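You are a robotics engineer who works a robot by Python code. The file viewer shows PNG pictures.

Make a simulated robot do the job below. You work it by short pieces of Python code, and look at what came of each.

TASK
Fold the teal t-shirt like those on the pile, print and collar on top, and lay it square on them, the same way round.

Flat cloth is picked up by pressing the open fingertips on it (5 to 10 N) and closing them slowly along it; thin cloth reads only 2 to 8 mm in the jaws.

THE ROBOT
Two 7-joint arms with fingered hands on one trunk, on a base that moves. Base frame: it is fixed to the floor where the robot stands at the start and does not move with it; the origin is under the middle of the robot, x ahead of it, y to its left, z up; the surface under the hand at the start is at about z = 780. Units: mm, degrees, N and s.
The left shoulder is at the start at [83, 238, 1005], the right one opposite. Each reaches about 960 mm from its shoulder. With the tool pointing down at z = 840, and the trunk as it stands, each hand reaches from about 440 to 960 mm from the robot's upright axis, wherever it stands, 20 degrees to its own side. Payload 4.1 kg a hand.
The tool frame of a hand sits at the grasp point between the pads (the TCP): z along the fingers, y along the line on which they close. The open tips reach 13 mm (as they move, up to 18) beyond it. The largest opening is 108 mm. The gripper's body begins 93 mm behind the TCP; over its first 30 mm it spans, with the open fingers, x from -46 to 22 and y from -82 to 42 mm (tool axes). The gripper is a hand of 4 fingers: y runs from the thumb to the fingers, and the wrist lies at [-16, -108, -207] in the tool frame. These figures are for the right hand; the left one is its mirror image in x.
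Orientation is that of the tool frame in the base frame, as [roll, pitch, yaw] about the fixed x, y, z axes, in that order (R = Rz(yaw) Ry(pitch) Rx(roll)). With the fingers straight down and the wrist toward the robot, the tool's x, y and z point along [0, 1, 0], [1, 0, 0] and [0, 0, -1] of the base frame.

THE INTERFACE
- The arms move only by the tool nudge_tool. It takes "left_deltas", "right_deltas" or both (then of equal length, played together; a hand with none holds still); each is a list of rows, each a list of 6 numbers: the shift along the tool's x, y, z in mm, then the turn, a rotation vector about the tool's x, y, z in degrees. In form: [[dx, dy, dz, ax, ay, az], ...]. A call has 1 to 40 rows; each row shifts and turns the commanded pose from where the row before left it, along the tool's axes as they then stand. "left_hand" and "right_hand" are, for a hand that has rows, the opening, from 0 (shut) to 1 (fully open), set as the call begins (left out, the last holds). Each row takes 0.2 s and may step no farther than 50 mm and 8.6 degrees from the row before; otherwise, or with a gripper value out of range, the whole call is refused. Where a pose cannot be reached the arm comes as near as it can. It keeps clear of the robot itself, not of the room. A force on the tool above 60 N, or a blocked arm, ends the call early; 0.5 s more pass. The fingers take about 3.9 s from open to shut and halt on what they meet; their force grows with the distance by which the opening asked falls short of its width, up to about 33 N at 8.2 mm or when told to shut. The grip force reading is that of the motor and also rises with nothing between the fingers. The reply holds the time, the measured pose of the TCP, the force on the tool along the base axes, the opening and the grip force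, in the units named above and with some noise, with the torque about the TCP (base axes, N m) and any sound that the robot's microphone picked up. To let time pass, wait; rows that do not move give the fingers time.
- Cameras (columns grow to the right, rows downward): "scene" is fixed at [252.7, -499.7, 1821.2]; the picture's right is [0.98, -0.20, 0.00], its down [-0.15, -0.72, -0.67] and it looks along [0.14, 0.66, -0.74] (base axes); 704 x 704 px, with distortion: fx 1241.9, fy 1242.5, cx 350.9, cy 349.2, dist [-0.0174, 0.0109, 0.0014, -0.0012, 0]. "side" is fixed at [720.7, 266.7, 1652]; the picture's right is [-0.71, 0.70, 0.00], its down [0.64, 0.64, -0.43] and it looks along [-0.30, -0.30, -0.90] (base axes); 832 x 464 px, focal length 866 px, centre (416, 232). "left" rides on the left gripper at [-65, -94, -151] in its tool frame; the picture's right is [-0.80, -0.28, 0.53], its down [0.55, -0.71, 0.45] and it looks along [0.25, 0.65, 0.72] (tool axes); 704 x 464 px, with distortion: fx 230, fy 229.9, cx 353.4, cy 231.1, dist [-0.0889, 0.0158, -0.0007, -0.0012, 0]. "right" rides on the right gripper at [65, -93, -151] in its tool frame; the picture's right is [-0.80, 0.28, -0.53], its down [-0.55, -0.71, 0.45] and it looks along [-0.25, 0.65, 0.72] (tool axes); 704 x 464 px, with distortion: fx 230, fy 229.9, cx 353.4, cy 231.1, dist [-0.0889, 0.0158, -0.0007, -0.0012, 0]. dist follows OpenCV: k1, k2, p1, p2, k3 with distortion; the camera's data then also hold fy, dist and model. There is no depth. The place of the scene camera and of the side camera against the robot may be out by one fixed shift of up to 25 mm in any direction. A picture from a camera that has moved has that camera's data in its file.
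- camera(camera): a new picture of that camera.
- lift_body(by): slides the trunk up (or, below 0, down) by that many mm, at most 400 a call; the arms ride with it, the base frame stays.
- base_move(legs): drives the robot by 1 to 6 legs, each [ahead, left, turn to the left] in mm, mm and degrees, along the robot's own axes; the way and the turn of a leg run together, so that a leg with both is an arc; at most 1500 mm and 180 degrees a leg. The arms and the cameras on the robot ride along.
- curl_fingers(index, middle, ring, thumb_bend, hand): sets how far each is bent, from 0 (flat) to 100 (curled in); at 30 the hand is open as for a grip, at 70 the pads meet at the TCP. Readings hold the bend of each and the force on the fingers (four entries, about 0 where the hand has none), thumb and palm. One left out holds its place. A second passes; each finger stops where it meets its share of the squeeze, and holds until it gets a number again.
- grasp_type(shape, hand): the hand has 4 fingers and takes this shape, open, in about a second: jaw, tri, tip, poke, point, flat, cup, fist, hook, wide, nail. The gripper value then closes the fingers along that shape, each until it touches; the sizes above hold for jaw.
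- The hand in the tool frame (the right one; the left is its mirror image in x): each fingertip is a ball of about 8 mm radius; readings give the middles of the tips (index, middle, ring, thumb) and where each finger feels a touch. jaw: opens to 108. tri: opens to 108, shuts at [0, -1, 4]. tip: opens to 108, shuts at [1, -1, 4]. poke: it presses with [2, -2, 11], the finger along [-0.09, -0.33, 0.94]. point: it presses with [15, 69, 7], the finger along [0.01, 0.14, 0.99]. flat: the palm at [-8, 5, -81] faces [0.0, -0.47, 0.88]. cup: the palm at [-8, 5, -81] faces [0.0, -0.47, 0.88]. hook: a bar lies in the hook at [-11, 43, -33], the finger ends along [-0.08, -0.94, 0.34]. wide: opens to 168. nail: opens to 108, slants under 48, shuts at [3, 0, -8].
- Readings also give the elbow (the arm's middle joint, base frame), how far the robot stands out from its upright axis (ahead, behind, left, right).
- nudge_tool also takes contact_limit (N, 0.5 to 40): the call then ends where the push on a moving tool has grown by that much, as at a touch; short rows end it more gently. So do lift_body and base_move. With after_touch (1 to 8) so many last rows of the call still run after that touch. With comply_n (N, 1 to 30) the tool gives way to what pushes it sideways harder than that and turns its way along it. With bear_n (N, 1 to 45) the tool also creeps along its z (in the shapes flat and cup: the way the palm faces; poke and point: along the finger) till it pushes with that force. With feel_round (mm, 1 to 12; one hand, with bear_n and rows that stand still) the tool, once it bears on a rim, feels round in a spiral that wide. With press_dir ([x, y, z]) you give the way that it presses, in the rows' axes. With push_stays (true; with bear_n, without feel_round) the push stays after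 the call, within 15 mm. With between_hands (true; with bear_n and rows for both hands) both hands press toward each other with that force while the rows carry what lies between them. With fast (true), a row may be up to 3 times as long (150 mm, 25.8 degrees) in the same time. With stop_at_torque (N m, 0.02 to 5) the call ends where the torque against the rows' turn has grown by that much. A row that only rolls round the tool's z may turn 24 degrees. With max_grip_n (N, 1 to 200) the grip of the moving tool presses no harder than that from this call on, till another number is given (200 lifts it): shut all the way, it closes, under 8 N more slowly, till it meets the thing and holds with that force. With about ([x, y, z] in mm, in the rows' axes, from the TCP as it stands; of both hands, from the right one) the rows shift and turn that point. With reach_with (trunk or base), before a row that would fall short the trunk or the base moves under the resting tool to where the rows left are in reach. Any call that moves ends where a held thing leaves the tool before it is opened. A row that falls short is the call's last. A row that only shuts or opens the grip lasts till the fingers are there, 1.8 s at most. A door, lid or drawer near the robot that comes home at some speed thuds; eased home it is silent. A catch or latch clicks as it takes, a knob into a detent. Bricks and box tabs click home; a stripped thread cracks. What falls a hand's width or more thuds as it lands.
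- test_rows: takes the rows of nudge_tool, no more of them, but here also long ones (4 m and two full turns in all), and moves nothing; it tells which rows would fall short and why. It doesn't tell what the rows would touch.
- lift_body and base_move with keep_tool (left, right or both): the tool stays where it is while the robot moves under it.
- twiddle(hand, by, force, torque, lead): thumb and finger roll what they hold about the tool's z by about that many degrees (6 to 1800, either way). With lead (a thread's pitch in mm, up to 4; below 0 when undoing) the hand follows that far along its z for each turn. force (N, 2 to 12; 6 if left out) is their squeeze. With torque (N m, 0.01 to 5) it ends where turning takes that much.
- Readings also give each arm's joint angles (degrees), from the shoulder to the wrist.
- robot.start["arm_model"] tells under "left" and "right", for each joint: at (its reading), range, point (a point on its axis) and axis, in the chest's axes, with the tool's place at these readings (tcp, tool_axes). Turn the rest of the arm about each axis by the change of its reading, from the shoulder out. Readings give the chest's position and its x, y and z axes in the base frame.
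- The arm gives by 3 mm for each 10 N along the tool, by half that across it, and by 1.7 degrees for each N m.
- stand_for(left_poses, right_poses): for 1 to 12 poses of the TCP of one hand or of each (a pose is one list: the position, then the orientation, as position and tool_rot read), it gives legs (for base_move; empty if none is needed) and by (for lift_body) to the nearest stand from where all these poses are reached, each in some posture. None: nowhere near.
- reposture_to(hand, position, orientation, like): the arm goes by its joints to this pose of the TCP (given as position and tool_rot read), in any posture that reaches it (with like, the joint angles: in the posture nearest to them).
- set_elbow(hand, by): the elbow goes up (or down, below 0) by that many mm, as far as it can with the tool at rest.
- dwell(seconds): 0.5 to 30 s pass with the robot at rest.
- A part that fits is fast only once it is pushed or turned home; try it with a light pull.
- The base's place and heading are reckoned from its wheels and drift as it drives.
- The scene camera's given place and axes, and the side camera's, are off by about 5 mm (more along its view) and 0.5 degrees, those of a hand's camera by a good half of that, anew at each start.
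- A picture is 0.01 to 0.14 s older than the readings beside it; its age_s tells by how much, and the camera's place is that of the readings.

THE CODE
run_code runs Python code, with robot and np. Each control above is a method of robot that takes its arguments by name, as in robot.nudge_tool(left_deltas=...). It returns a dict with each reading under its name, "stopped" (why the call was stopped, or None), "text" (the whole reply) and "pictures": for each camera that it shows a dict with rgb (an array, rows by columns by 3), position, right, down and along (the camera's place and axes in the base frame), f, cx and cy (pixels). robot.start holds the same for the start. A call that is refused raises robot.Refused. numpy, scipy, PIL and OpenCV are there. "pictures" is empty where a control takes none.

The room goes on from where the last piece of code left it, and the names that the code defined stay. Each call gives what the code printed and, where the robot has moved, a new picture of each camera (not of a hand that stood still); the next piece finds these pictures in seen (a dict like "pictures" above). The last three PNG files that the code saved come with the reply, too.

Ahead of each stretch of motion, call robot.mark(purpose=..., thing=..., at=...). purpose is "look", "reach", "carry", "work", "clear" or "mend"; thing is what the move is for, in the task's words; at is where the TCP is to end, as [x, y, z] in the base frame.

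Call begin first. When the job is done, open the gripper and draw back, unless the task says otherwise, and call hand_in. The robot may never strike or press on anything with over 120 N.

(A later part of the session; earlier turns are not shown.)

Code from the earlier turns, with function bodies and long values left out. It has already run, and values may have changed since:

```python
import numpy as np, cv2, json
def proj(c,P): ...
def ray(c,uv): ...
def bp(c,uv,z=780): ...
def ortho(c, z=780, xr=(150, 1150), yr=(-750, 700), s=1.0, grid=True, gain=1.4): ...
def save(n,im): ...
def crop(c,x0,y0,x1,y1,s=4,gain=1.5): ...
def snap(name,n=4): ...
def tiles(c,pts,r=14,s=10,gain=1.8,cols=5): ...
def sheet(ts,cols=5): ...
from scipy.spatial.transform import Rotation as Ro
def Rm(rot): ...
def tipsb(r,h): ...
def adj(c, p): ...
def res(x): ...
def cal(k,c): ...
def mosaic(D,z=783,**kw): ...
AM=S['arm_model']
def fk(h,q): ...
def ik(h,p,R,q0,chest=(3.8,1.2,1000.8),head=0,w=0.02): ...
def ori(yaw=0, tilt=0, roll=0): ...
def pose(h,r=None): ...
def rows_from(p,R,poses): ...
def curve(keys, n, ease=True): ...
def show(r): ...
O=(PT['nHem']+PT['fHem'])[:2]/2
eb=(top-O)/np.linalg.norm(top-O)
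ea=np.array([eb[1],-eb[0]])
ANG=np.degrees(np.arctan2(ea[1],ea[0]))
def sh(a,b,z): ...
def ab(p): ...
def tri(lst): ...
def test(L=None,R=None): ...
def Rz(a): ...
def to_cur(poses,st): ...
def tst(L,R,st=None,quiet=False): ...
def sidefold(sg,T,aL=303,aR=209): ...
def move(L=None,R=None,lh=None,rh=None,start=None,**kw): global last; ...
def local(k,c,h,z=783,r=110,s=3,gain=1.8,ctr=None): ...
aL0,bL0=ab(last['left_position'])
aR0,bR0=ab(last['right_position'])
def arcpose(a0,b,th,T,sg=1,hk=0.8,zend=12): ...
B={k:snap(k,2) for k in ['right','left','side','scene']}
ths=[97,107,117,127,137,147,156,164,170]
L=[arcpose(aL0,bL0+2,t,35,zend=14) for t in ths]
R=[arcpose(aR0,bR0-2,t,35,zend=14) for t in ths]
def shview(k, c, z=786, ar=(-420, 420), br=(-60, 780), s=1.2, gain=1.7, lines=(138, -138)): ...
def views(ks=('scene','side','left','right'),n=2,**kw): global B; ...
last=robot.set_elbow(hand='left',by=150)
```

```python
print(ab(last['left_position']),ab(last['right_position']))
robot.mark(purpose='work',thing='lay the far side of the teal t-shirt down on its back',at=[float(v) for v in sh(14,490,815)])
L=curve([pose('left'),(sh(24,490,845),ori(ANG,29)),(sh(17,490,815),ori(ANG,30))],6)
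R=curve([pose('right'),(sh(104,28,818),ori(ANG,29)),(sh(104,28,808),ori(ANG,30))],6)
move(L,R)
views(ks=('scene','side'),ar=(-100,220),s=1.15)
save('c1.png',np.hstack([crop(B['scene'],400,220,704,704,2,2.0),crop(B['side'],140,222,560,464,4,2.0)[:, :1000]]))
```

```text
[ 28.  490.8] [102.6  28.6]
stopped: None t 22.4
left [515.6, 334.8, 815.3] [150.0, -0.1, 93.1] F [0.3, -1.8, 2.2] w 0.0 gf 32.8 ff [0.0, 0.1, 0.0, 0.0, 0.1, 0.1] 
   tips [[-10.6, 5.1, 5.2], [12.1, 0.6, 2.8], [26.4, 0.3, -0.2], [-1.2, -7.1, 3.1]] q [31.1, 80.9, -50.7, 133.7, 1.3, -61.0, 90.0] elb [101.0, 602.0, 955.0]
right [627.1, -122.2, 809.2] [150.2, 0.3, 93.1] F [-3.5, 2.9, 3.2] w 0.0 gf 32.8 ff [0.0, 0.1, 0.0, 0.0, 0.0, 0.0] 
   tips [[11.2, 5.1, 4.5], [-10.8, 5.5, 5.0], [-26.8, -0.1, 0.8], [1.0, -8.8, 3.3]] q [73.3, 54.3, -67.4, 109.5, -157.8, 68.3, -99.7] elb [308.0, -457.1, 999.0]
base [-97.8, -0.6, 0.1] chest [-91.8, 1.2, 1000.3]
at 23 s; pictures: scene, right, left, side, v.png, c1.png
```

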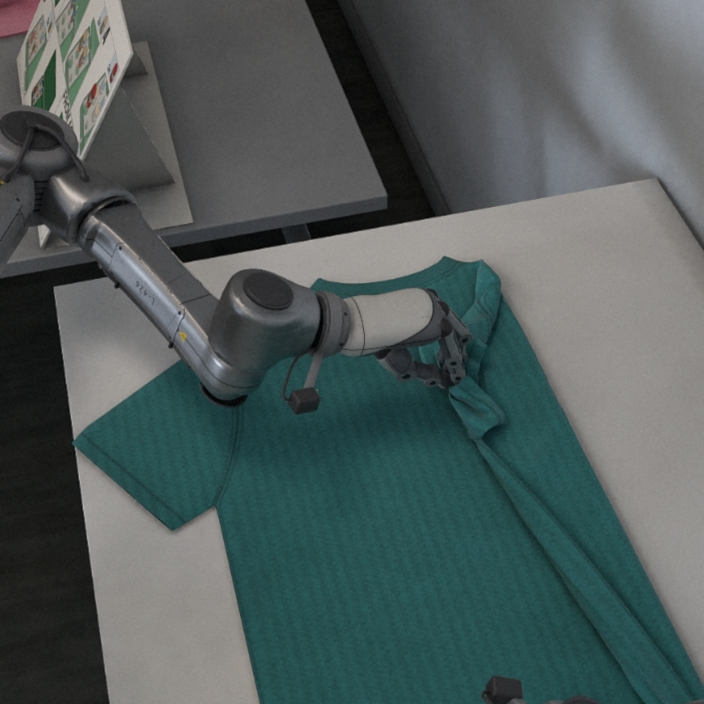

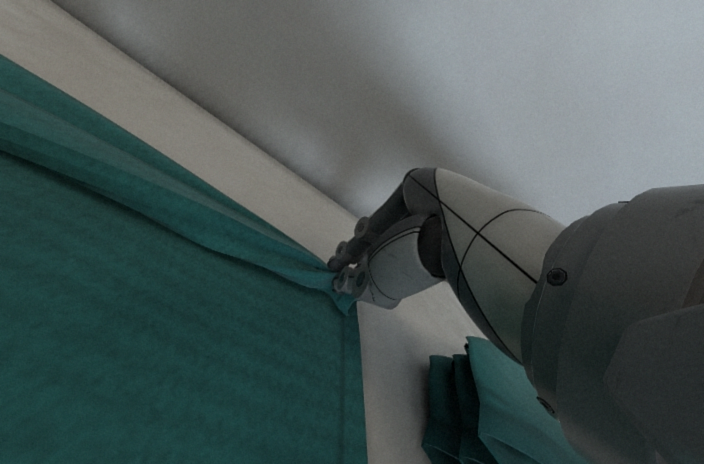

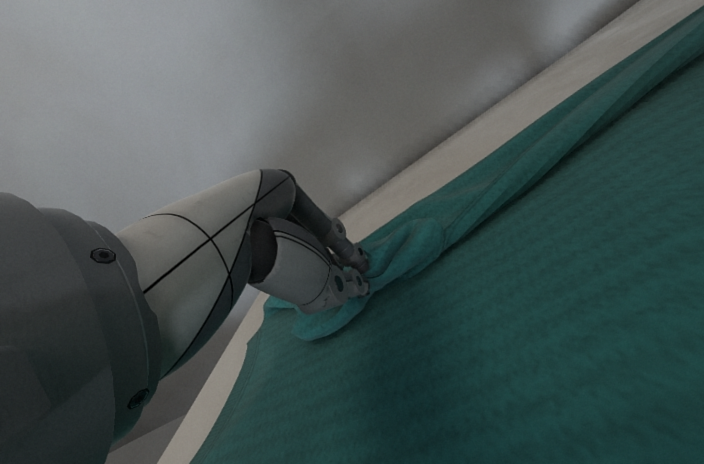

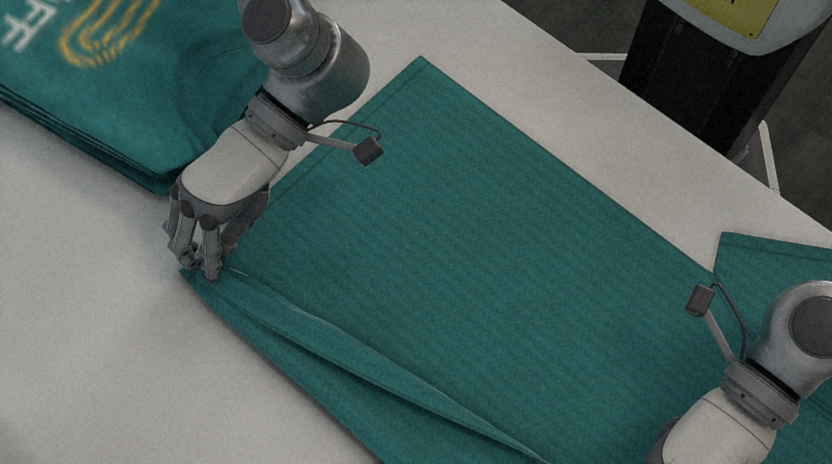

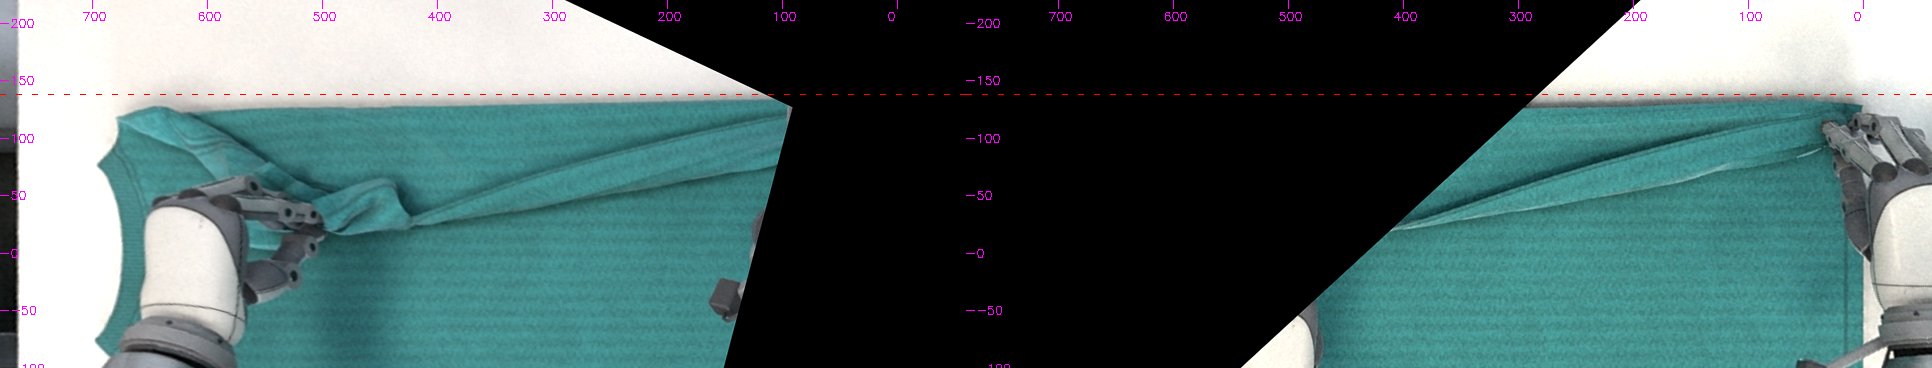

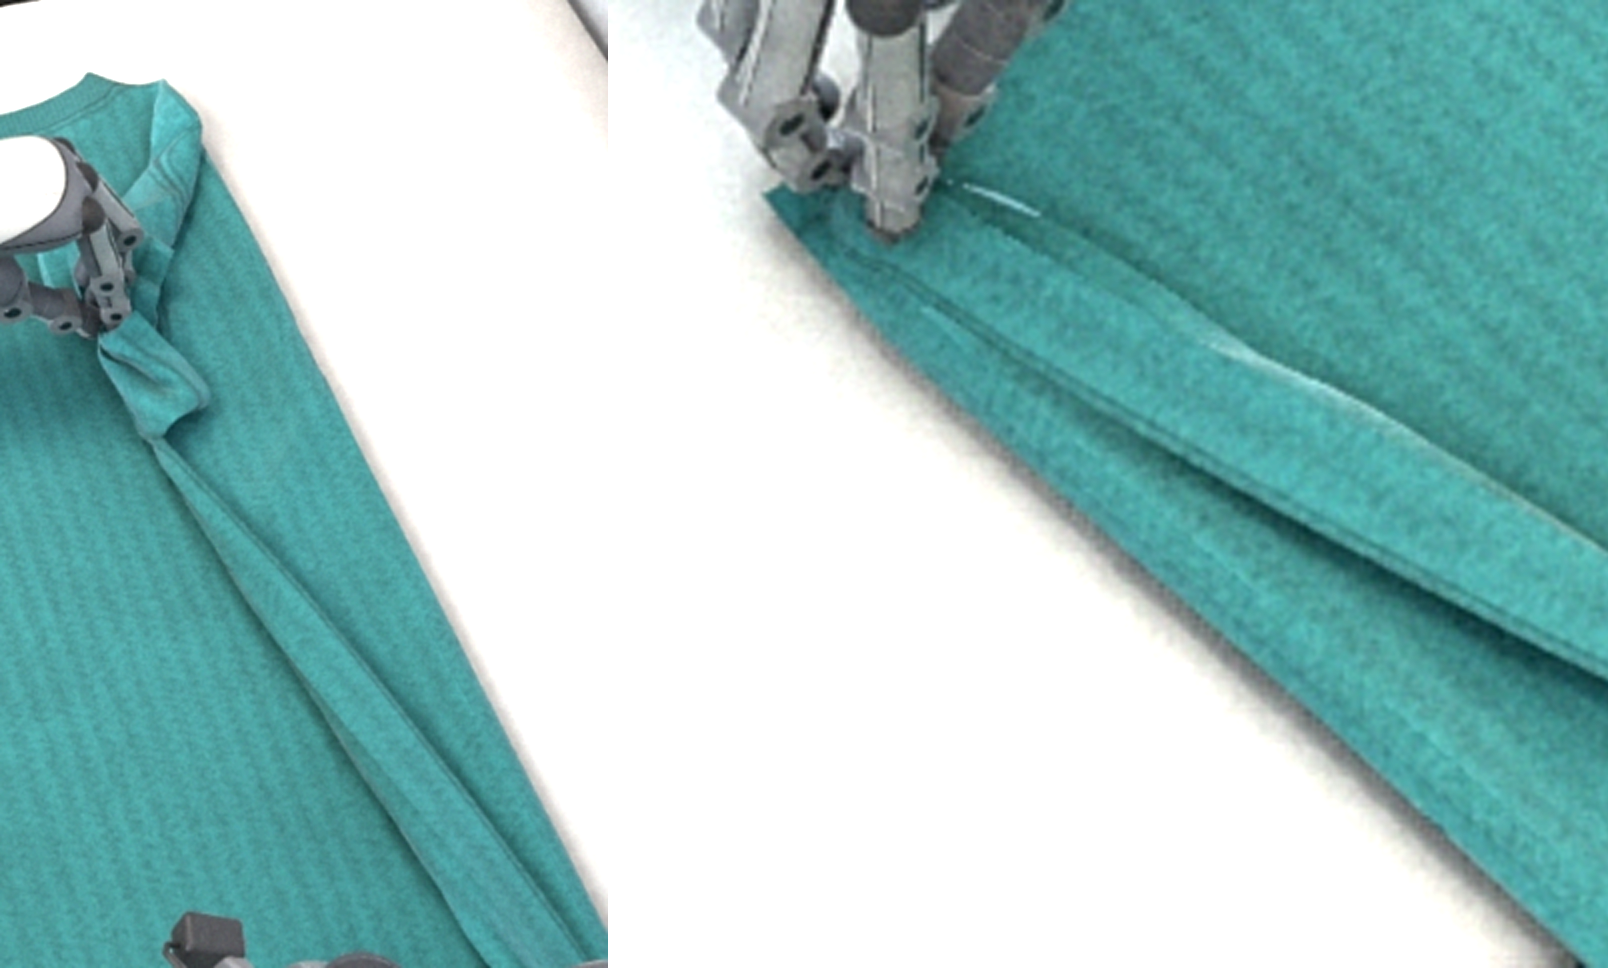

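```python
robot.mark(purpose='clear',thing='let go of the far side of the teal t-shirt',at=[float(v) for v in sh(-12,490,812)])
L=curve([pose('left'),(sh(-14,490,812),ori(ANG,0))],9,ease=False)
R=curve([pose('right'),(sh(74,28,807),ori(ANG,0))],9,ease=False)
move(L,R,0.45,0.45)
views(ar=(-100,220),s=1.15)
save('c1.png',np.hstack([crop(B['scene'],400,220,704,704,2,2.0),crop(B['side'],140,222,560,464,4,2.0)[:, :1000]]))
```

```text
stopped: None t 25.6
left [485.3, 333.2, 811.9] [180.0, -0.1, 93.0] F [1.0, -1.9, -1.0] w 48.6 gf 0.0 ff [0.1, 0.0, 0.1, 0.1, 0.0, 0.1] 
   tips [[-8.1, 32.6, 4.2], [10.2, 32.3, 4.2], [28.5, 33.1, -0.2], [3.1, -31.8, 2.9]] q [50.2, 83.8, -53.1, 133.3, 51.9, -70.4, 72.0] elb [138.0, 592.0, 1016.0]
right [597.2, -123.6, 806.3] [179.8, 0.1, 93.0] F [0.3, 0.6, -0.8] w 50.0 gf 0.0 ff [0.0, 0.0, 0.0, 0.0, 0.0, 0.0] 
   tips [[7.6, 32.4, 4.3], [-9.6, 31.4, 4.2], [-27.8, 31.7, 0.5], [-3.0, -32.3, 3.3]] q [80.2, 52.5, -67.9, 92.8, -118.8, 70.8, -121.8] elb [322.0, -436.0, 1034.0]
base [-97.8, -0.6, 0.1] chest [-91.5, 1.2, 1000.3]
at 26 s; pictures: scene, right, left, side, v.png, c1.png
```

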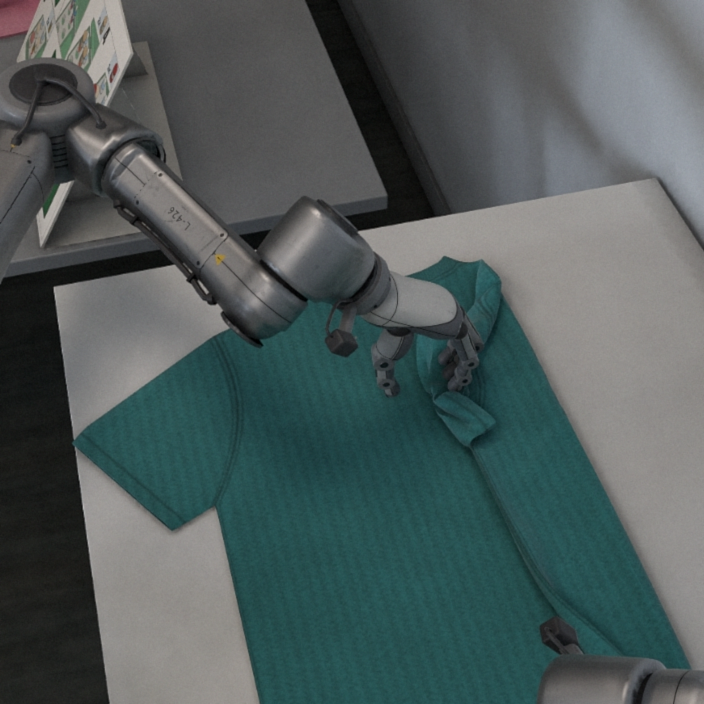

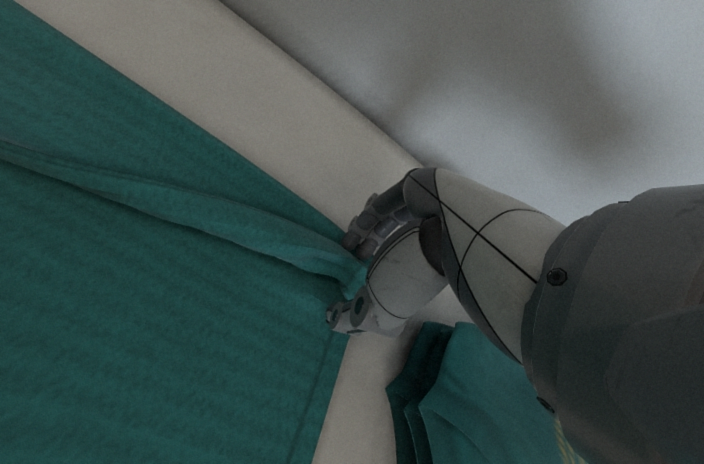

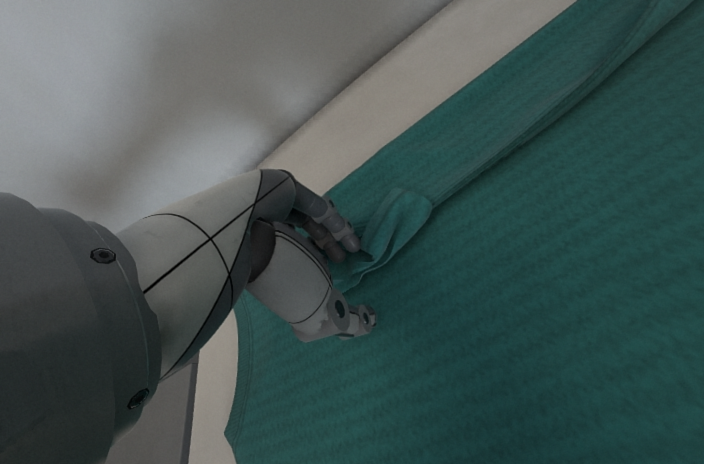

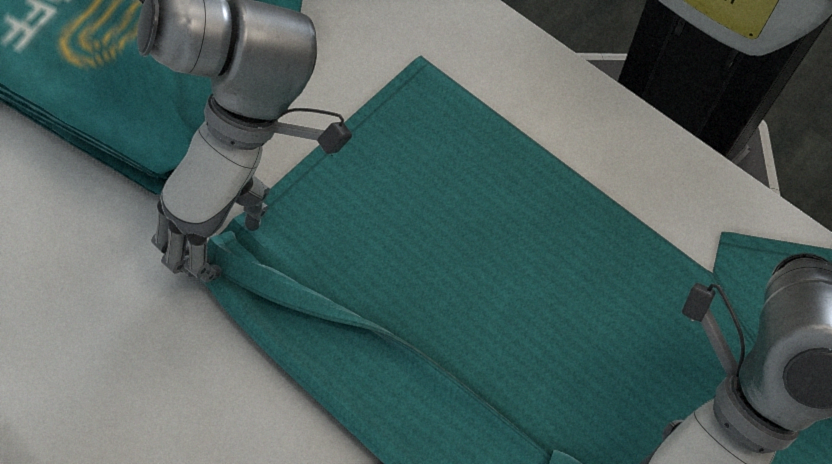

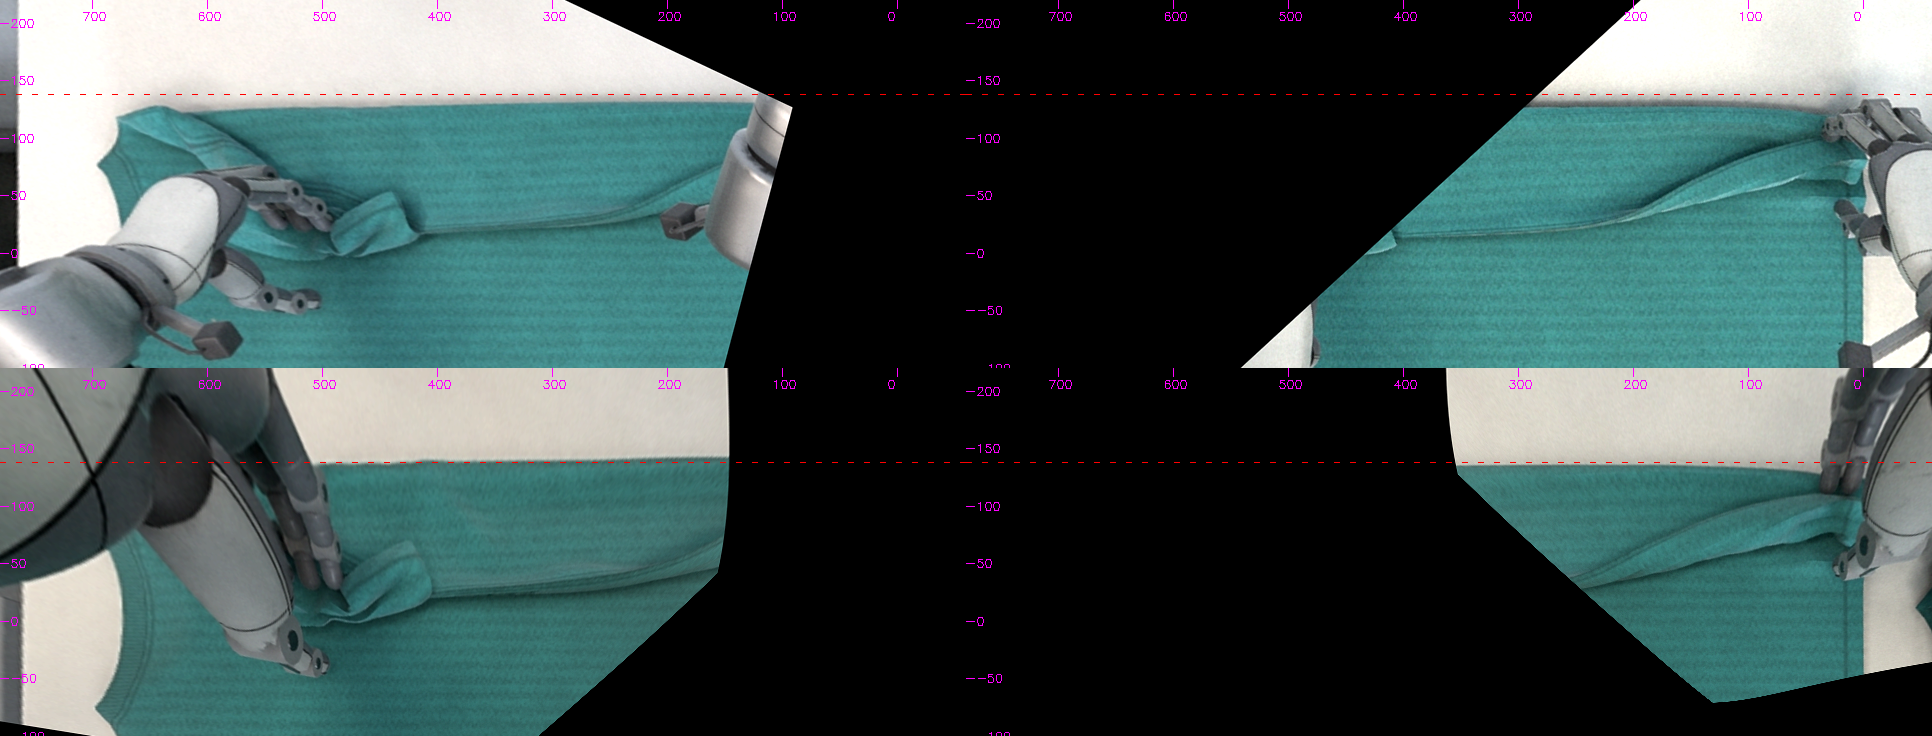

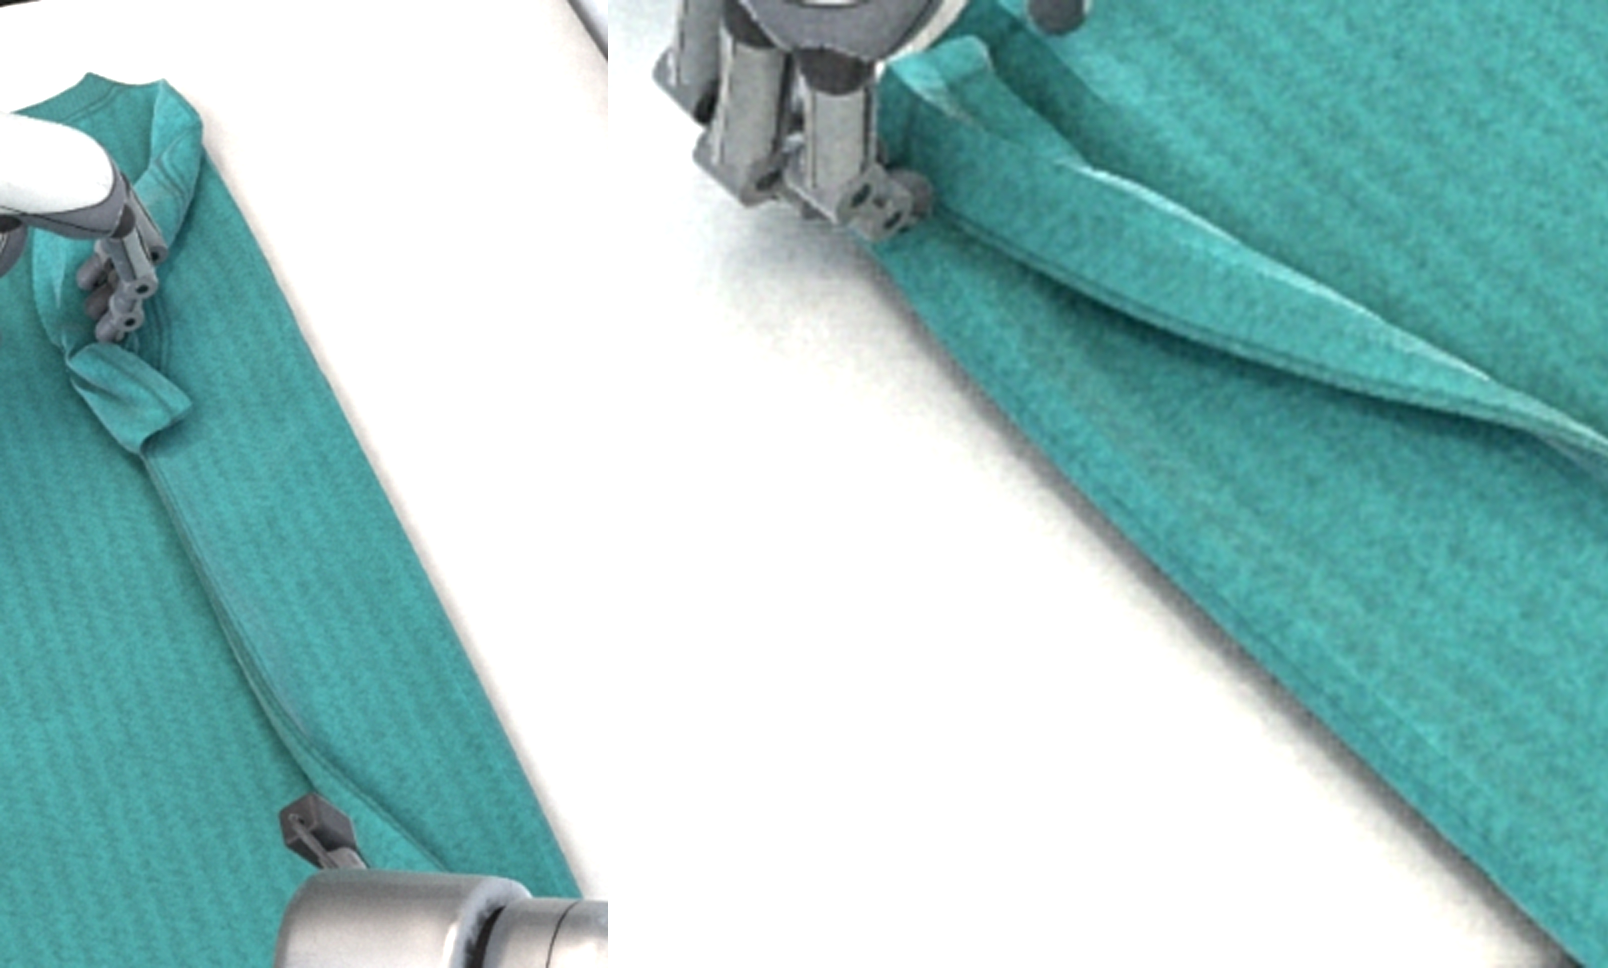

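```python
robot.mark(purpose='work',thing='brush the folded far side and sleeve flat',at=[float(v) for v in sh(-95,494,812)])
L=curve([pose('left'),(sh(-35,492,808),ori(ANG,-9)),(sh(-95,494,812),ori(ANG,-18))],10,ease=False)
R=curve([pose('right'),(sh(45,29,814),ori(ANG,-7)),(sh(-12,30,820),ori(ANG,-15))],10,ease=False)
if 'every' in tst(L,R):
    move(L,R)
    views(ar=(-140,220),s=1.15)
    save('c1.png',np.hstack([crop(B['scene'],330,220,704,704,2,2.0),crop(B['side'],140,222,560,464,4,2.0)[:, :1000]]))
```

```text
None every row is in reach
stopped: None t 28.2
left [402.9, 332.5, 811.6] [-162.4, 0.2, 93.1] F [1.4, -1.5, -0.4] w 48.6 gf 0.1 ff [0.0, 0.0, 0.1, 0.0, 0.1, 0.1] 
   tips [[-8.1, 32.6, 4.2], [10.2, 32.3, 4.2], [28.5, 33.1, -0.2], [3.1, -31.8, 2.9]] q [54.1, 88.5, -52.4, 137.6, 74.7, -76.9, 68.5] elb [122.0, 597.0, 1052.0]
right [511.3, -126.6, 819.8] [-165.1, -0.2, 92.9] F [0.3, -0.7, -1.5] w 50.0 gf 0.1 ff [0.1, 0.0, 0.1, 0.1, 0.0, 0.0] 
   tips [[9.3, 32.0, 3.8], [-9.6, 31.4, 4.2], [-27.8, 31.7, 0.5], [-3.0, -32.3, 3.3]] q [81.1, 55.0, -67.2, 97.7, -104.5, 80.8, -122.6] elb [314.0, -447.0, 1049.0]
base [-97.8, -0.6, 0.1] chest [-91.7, 1.2, 1004.9]
at 28 s; pictures: scene, right, left, side, v.png, c1.png
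```

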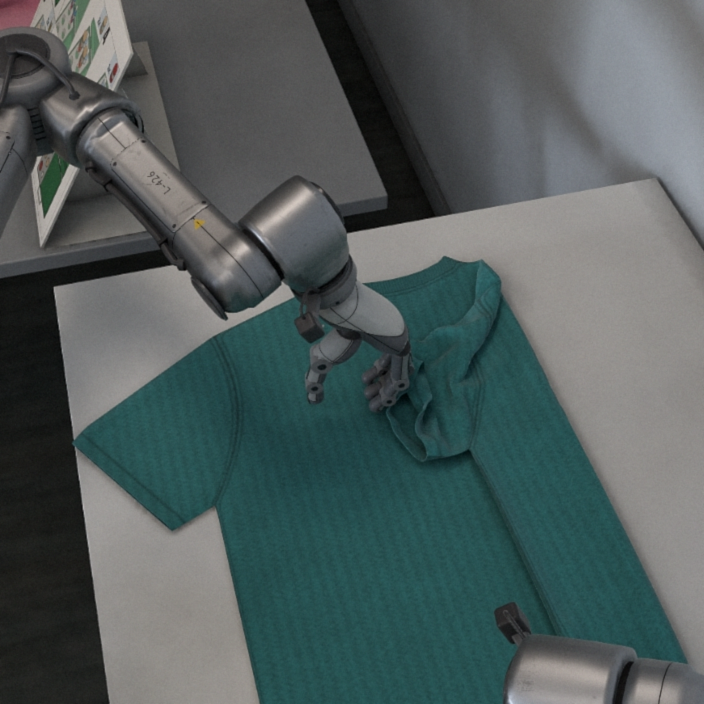

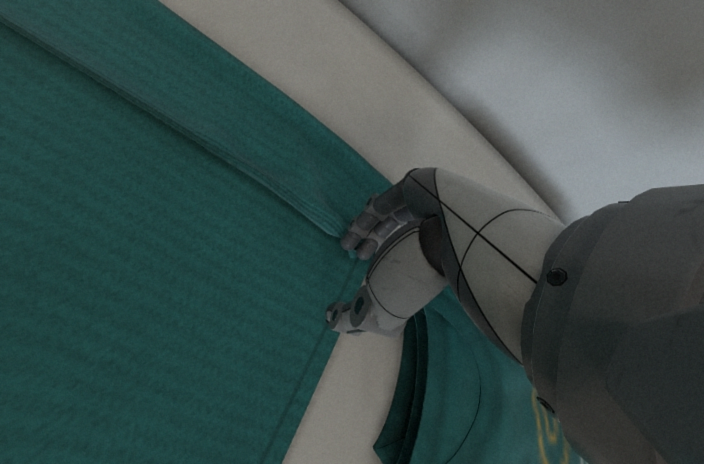

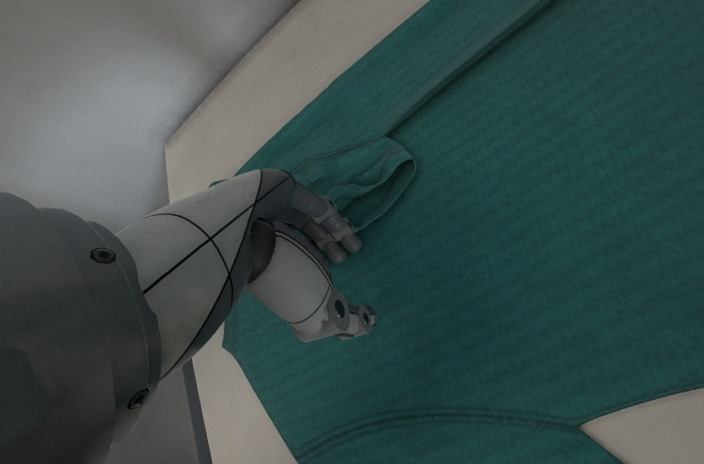

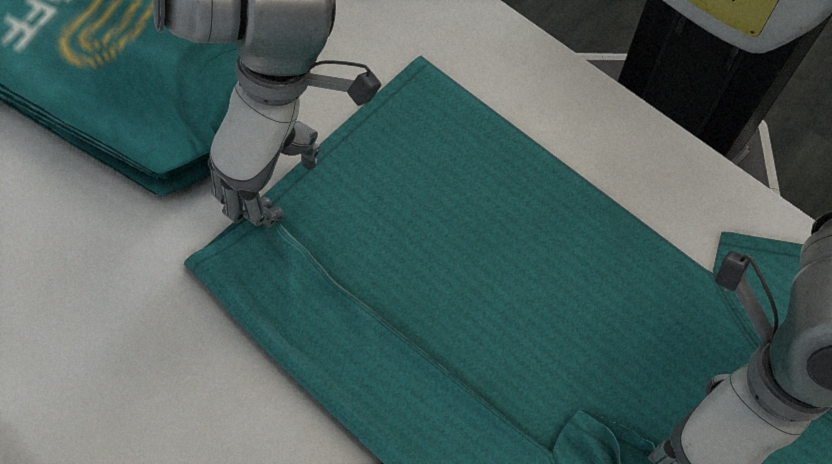

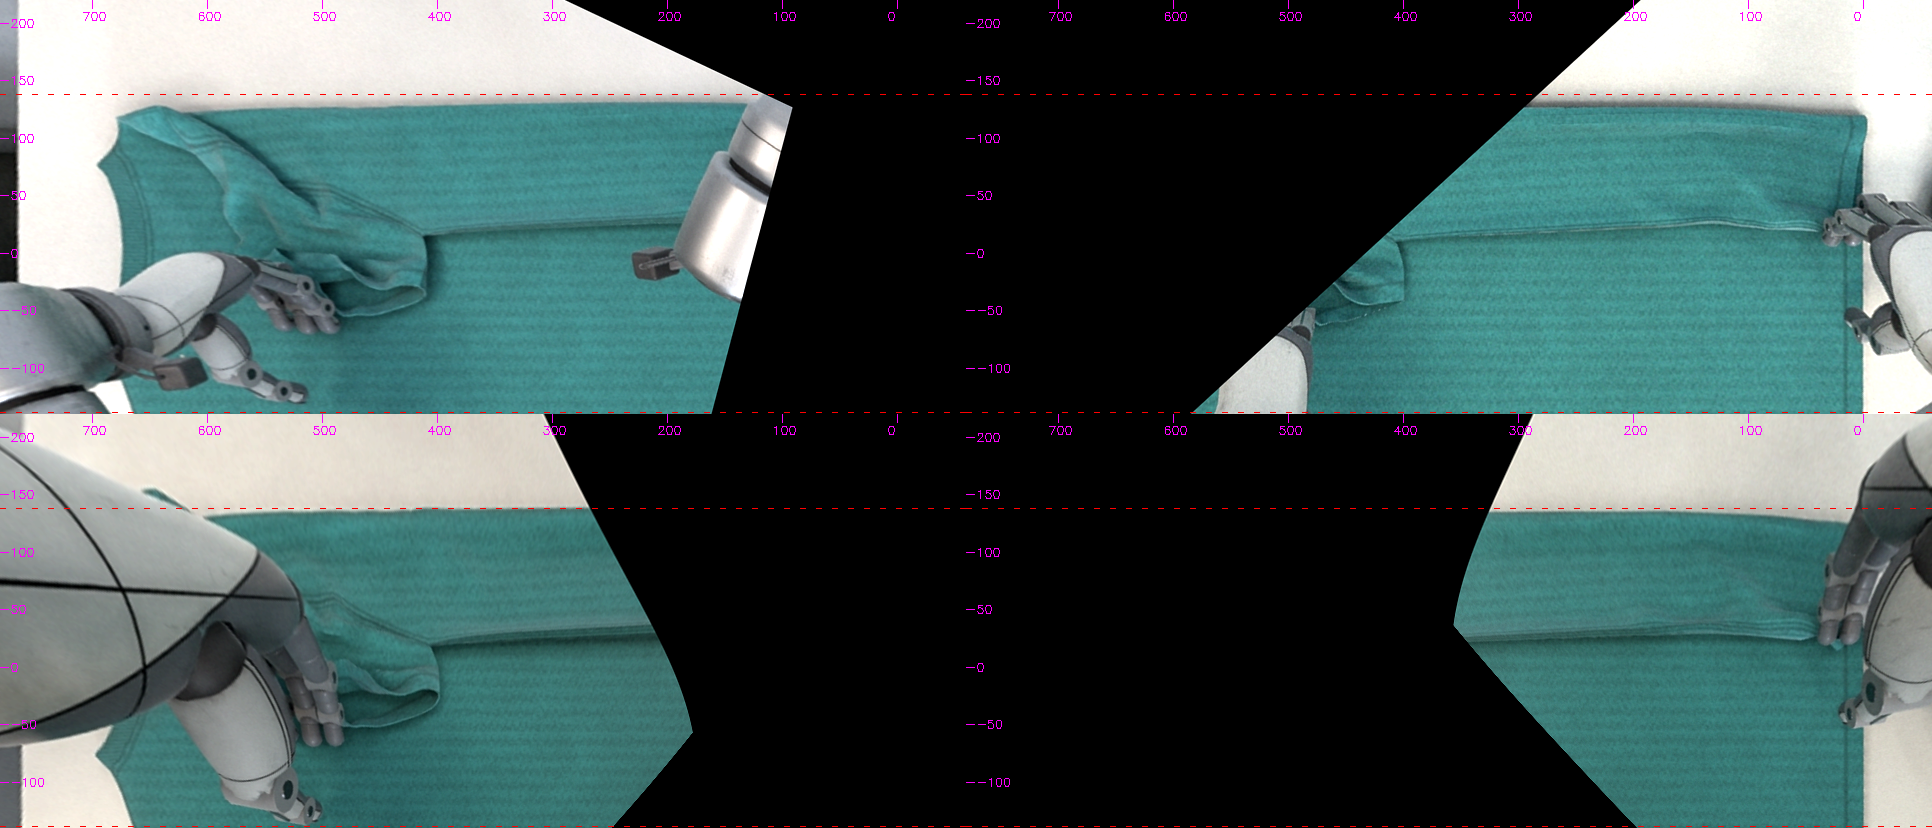

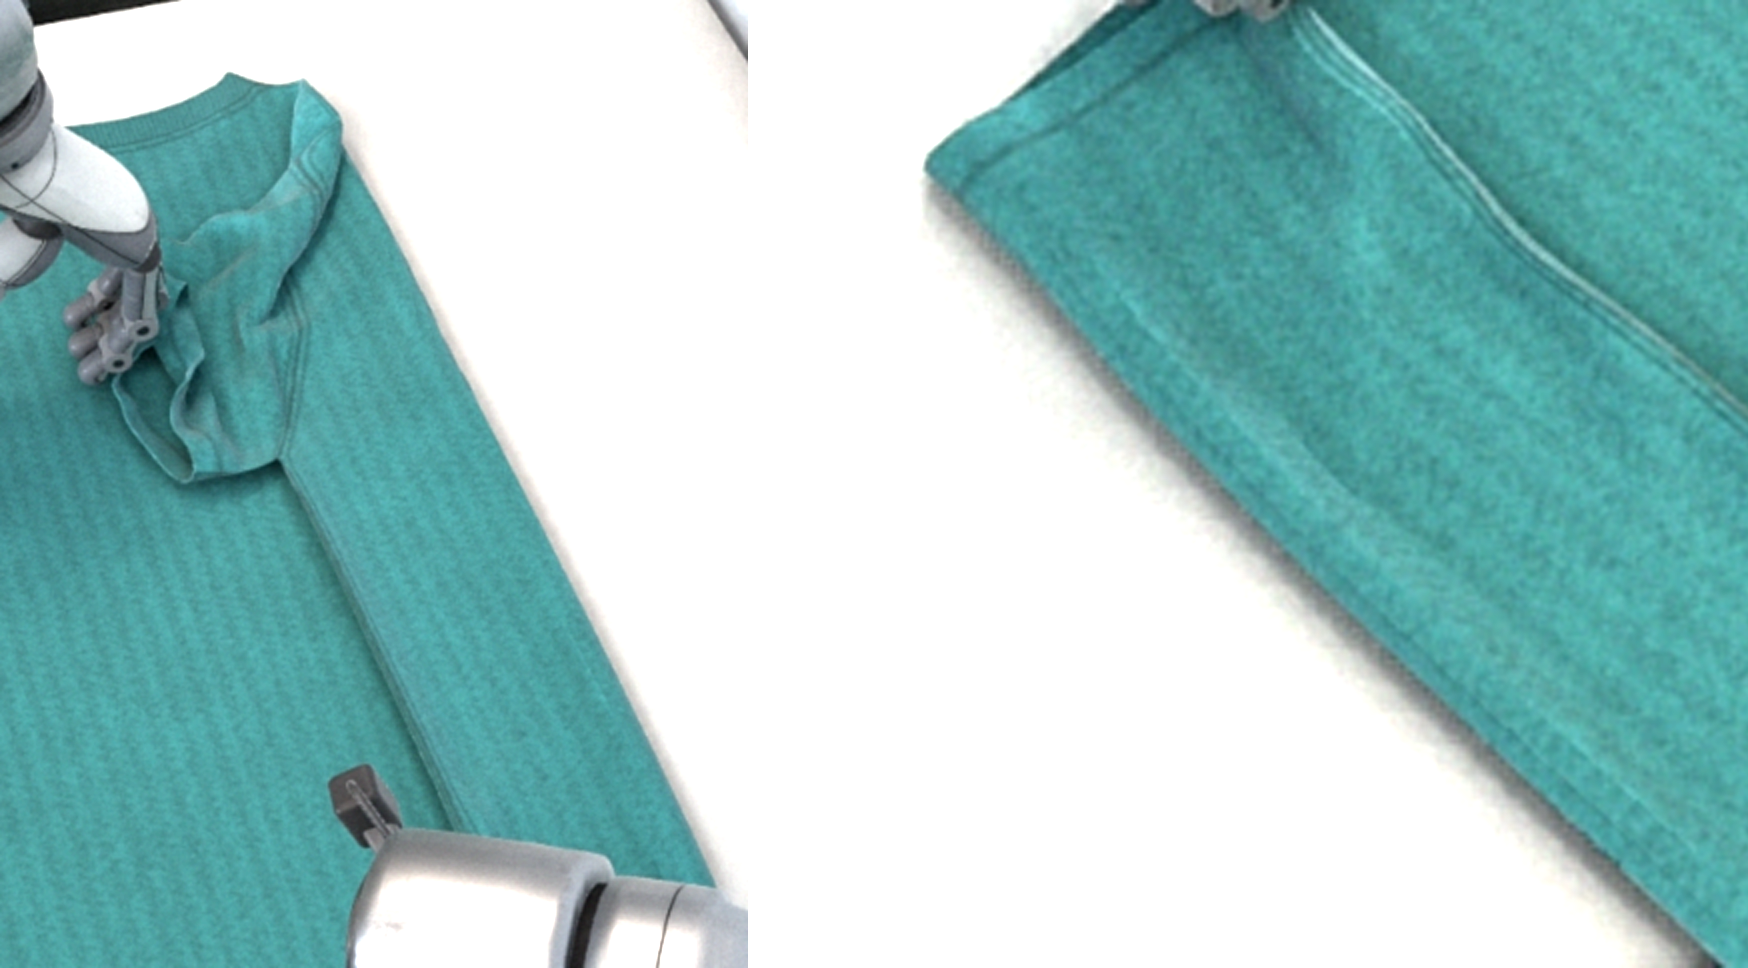

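```python
# fast arm model
for h in AM:
    AM[h]['_p']=np.array(AM[h]['point'],float);a=np.array(AM[h]['axis'],float);AM[h]['_a']=a/np.linalg.norm(a,axis=1)[:,None]
    AM[h]['_K']=[np.array([[0,-v[2],v[1]],[v[2],0,-v[0]],[-v[1],v[0],0]]) for v in AM[h]['_a']];AM[h]['_K2']=[k@k for k in AM[h]['_K']]
    AM[h]['_rg']=np.array(AM[h]['range'],float);AM[h]['_T']=np.array(AM[h]['tool_axes']).T
def fkj(h,q):
    m=AM[h];R=np.eye(3);t=np.zeros(3);P=np.zeros((7,3));Ax=np.zeros((7,3));d=np.radians(np.array(q)-m['at']);sn=np.sin(d);cs_=1-np.cos(d)
    for i in range(7):
        p=m['_p'][i];P[i]=R@p+t;Ax[i]=R@m['_a'][i]
        R=R@(np.eye(3)+sn[i]*m['_K'][i]+cs_[i]*m['_K2'][i]);t=P[i]-R@p
    e=R@m['tcp']+t
    return e,R@m['_T'],P,np.vstack([np.cross(Ax,e-P).T,200*Ax.T])*np.pi/180
def chest_of(st): 
    M=Rz(st[2]);return np.array([st[0],st[1],1000.8+st[3]])+M@np.array([6,1.5,0]),M
def ik2(h,p,R,q,st,it=25,ns=0.0):
    c,M=chest_of(st);pc=M.T@(p-c);Rl=M.T@R;rg=AM[h]['_rg'];q=np.array(q,float);mid=rg.mean(1);half=(rg[:,1]-rg[:,0])/2
    for k in range(it):
        e,Re,P,J=fkj(h,q);err=np.r_[pc-e,200*Ro.from_matrix(Rl@Re.T).as_rotvec()]
        Ji=J.T@np.linalg.inv(J@J.T+0.05*np.eye(6));dq=Ji@err
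        if ns and k<it-4:
            u=(q-mid)/half;g=-ns*u**5;dq+=g-Ji@(J@g)
        mx=np.abs(dq).max()
        if mx>15: dq*=15/mx
        q=np.clip(q+dq,rg[:,0]+1,rg[:,1]-1)
        if not ns and np.linalg.norm(err)<0.3: break
    e,Re,P,J=fkj(h,q);err=np.linalg.norm(np.r_[pc-e,200*Ro.from_matrix(Rl@Re.T).as_rotvec()])
    return q,err,P@M.T+c
def track(h,poses,st,q0=None,ns=8,pr=True):
    q=np.array(q0 if q0 is not None else last[h+'_joint angles']);out=[]
    for i,(p,R) in enumerate(poses):
        s=st[i] if isinstance(st,list) else st
        q,e,P=ik2(h,p,R,q,s,it=20,ns=ns);rg=AM[h]['_rg'];mg=np.minimum(q-rg[:,0],rg[:,1]-q).min();out.append((q,e,P,mg))
        if pr: print('  ',h[0],p.round(),q.round(),'err %.0f mg %.0f'%(e,mg),'elb',P[3].round())
    return out
def nearfold(T=15):
    L=[(sh(-335,520,860),ori(ANG)),(sh(-335,520,795),ori(ANG))];R=[(sh(-212,30,860),ori(ANG)),(sh(-212,30,795),ori(ANG))]
    for th in [0,45,90,135,170]:
        u=th/170;t=np.radians(th)
        L.append((sh(-143-160*np.cos(t),520,795+125*np.sin(t)+5*u),ori(ANG,-T*u)));R.append((sh(-143-42*np.cos(t),30,795+35*np.sin(t)+8*u),ori(ANG,-T*u)))
    L.append((sh(130,520,825),ori(ANG,15)));R.append((sh(10,30,820),ori(ANG,15)))
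    return L,R
for st in [(-270,0,0,250),(-300,0,0,200),(-250,0,0,300),(-330,0,0,100),(-280,40,0,250)]:
    L,R=nearfold(10);tst(L,R,st)
    o=track('left',L,st,pr=False);print('   ',[(round(a[1]),round(a[3]),int(a[2][3][2])) for a in o])
    o=track('right',R,st,pr=False);print('   ',[(round(a[1]),round(a[3]),int(a[2][3][2])) for a in o])
```

```text
(-270, 0, 0, 250) every row is in reach
    [(0, 6, 1185), (0, 15, 1131), (0, 18, 1123), (0, 13, 1182), (0, 29, 1189), (0, 57, 1160), (0, 63, 1126), (0, 35, 1090)]
    [(0, 22, 1199), (0, 15, 1169), (0, 18, 1179), (0, 27, 1209), (0, 37, 1227), (0, 46, 1224), (0, 50, 1212), (0, 15, 1193)]
(-300, 0, 0, 200) every row is in reach
    [(0, 3, 1166), (0, 11, 1113), (0, 15, 1104), (0, 13, 1161), (0, 31, 1164), (0, 55, 1137), (0, 57, 1104), (0, 26, 1078)]
    [(0, 29, 1184), (0, 23, 1157), (0, 26, 1168), (0, 35, 1196), (0, 45, 1209), (0, 50, 1200), (0, 44, 1185), (0, 26, 1176)]
(-250, 0, 0, 300) every row is in reach
    [(0, 11, 1200), (0, 21, 1148), (0, 24, 1139), (0, 16, 1198), (0, 29, 1210), (0, 57, 1183), (0, 62, 1149), (0, 30, 1113)]
    [(0, 15, 1214), (0, 9, 1182), (0, 11, 1192), (0, 20, 1222), (0, 30, 1242), (0, 40, 1243), (0, 46, 1233), (0, 7, 1208)]
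(-330, 0, 0, 100) every row is in reach
    [(17, 1, 1131), (0, 4, 1080), (0, 8, 1069), (0, 12, 1115), (0, 35, 1112), (0, 48, 1090), (0, 53, 1059), (1, 18, 1045)]
    [(0, 41, 1143), (0, 36, 1123), (0, 39, 1133), (0, 48, 1156), (0, 49, 1161), (0, 40, 1147), (0, 35, 1131), (0, 43, 1129)]
(-280, 40, 0, 250) every row is in reach
    [(0, 5, 1148), (0, 14, 1100), (0, 17, 1094), (0, 12, 1151), (0, 29, 1171), (0, 55, 1151), (0, 61, 1121), (0, 32, 1090)]
    [(0, 23, 1201), (0, 16, 1167), (0, 19, 1176), (0, 28, 1206), (0, 38, 1225), (0, 48, 1223), (0, 45, 1211), (0, 17, 1187)]
at 28 s; pictures: scene, side
```

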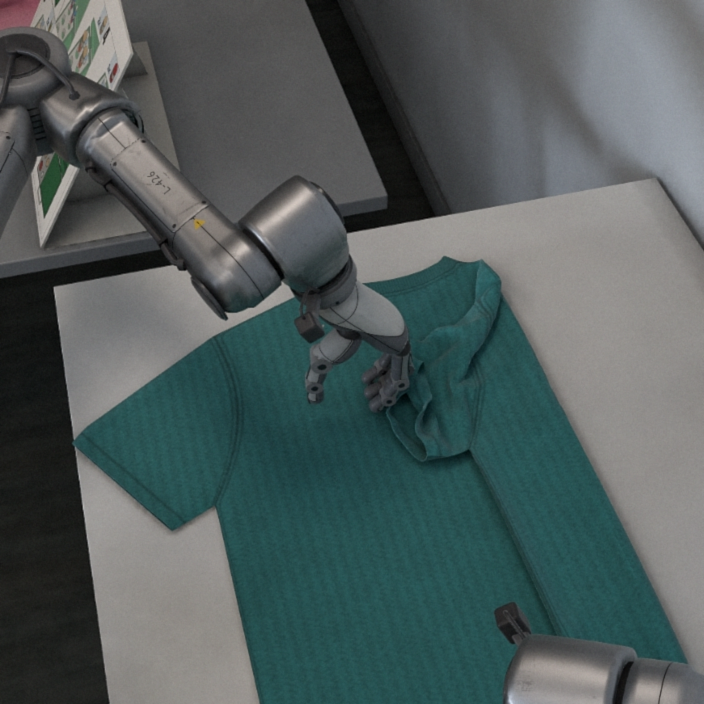

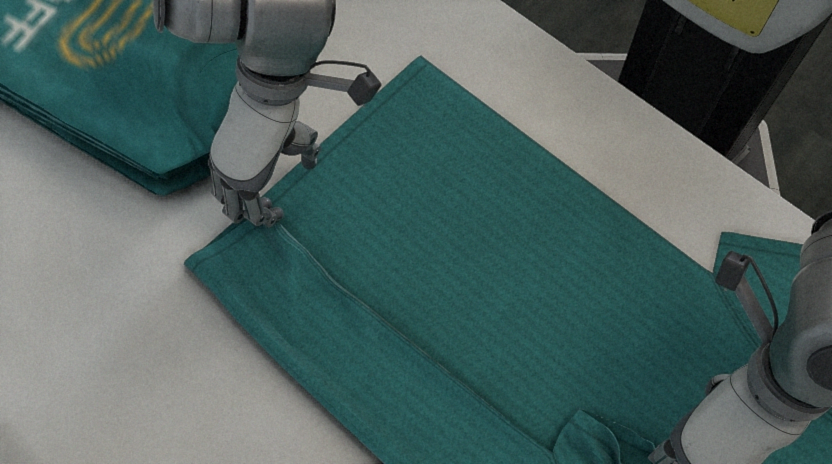

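```python
robot.mark(purpose='reach',thing='near sleeve and hem corner of the teal t-shirt',at=[float(v) for v in sh(-335,520,795)])
last=robot.lift_body(by=240);show(last)
A3={k:snap(k,2) for k in ['left','right']}
last=robot.base_move(legs=[[-185,0,0]]);show(last)
views(ar=(-420,220),s=1.1)
save('c1.png',np.hstack([crop(B['scene'],300,220,600,520,3,2.0),crop(A3['left'],330,150,630,450,3,2.2)]))
```

```text
stopped: None t 31.6
left [403.2, 332.7, 1050.7] [-162.3, 0.2, 93.1] F [0.1, -0.7, -0.3] w 48.6 gf 0.1 ff [0.1, 0.0, 0.0, 0.0, 0.1, 0.1] 
   tips [[-8.1, 32.6, 4.2], [10.2, 32.3, 4.2], [28.5, 33.1, -0.2], [3.1, -31.8, 2.9]] q [53.8, 88.5, -52.3, 137.7, 74.6, -76.9, 68.5] elb [121.0, 597.0, 1292.0]
right [512.1, -126.0, 1058.1] [-165.0, -0.2, 92.9] F [-1.2, -1.3, -1.8] w 50.0 gf 0.1 ff [0.1, 0.0, 0.1, 0.1, 0.1, 0.0] 
   tips [[9.3, 32.0, 3.8], [-9.6, 31.4, 4.2], [-27.8, 31.7, 0.5], [-3.0, -32.3, 3.3]] q [81.0, 54.9, -67.4, 97.7, -104.5, 80.6, -122.5] elb [315.0, -447.0, 1289.0]
base [-97.8, -0.6, 0.1] chest [-90.4, 1.4, 1245.4]
stopped: None t 33.6
left [216.4, 332.6, 1052.6] [-162.5, 0.2, 93.0] F [0.1, 0.2, -0.9] w 48.6 gf 0.0 ff [0.0, 0.0, 0.0, 0.0, 0.0, 0.1] 
   tips [[-8.1, 32.6, 4.2], [10.2, 32.3, 4.2], [28.5, 33.1, -0.2], [3.1, -31.8, 2.9]] q [53.9, 88.7, -52.3, 137.8, 74.7, -76.9, 68.5] elb [-64.0, 597.0, 1292.0]
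right [324.4, -126.7, 1060.6] [-165.2, -0.2, 92.8] F [-0.3, -1.2, -1.8] w 50.0 gf 0.2 ff [0.0, 0.0, 0.0, 0.0, 0.1, 0.0] 
   tips [[9.3, 32.0, 3.8], [-9.6, 31.4, 4.2], [-27.8, 31.7, 0.5], [-3.0, -32.3, 3.3]] q [81.1, 55.0, -67.3, 97.9, -104.5, 80.7, -122.4] elb [128.0, -447.0, 1290.0]
base [-279.3, 1.7, 0.1] chest [-278.1, 1.8, 1245.4]
at 34 s; pictures: scene, right, left, side, v.png, c1.png
```

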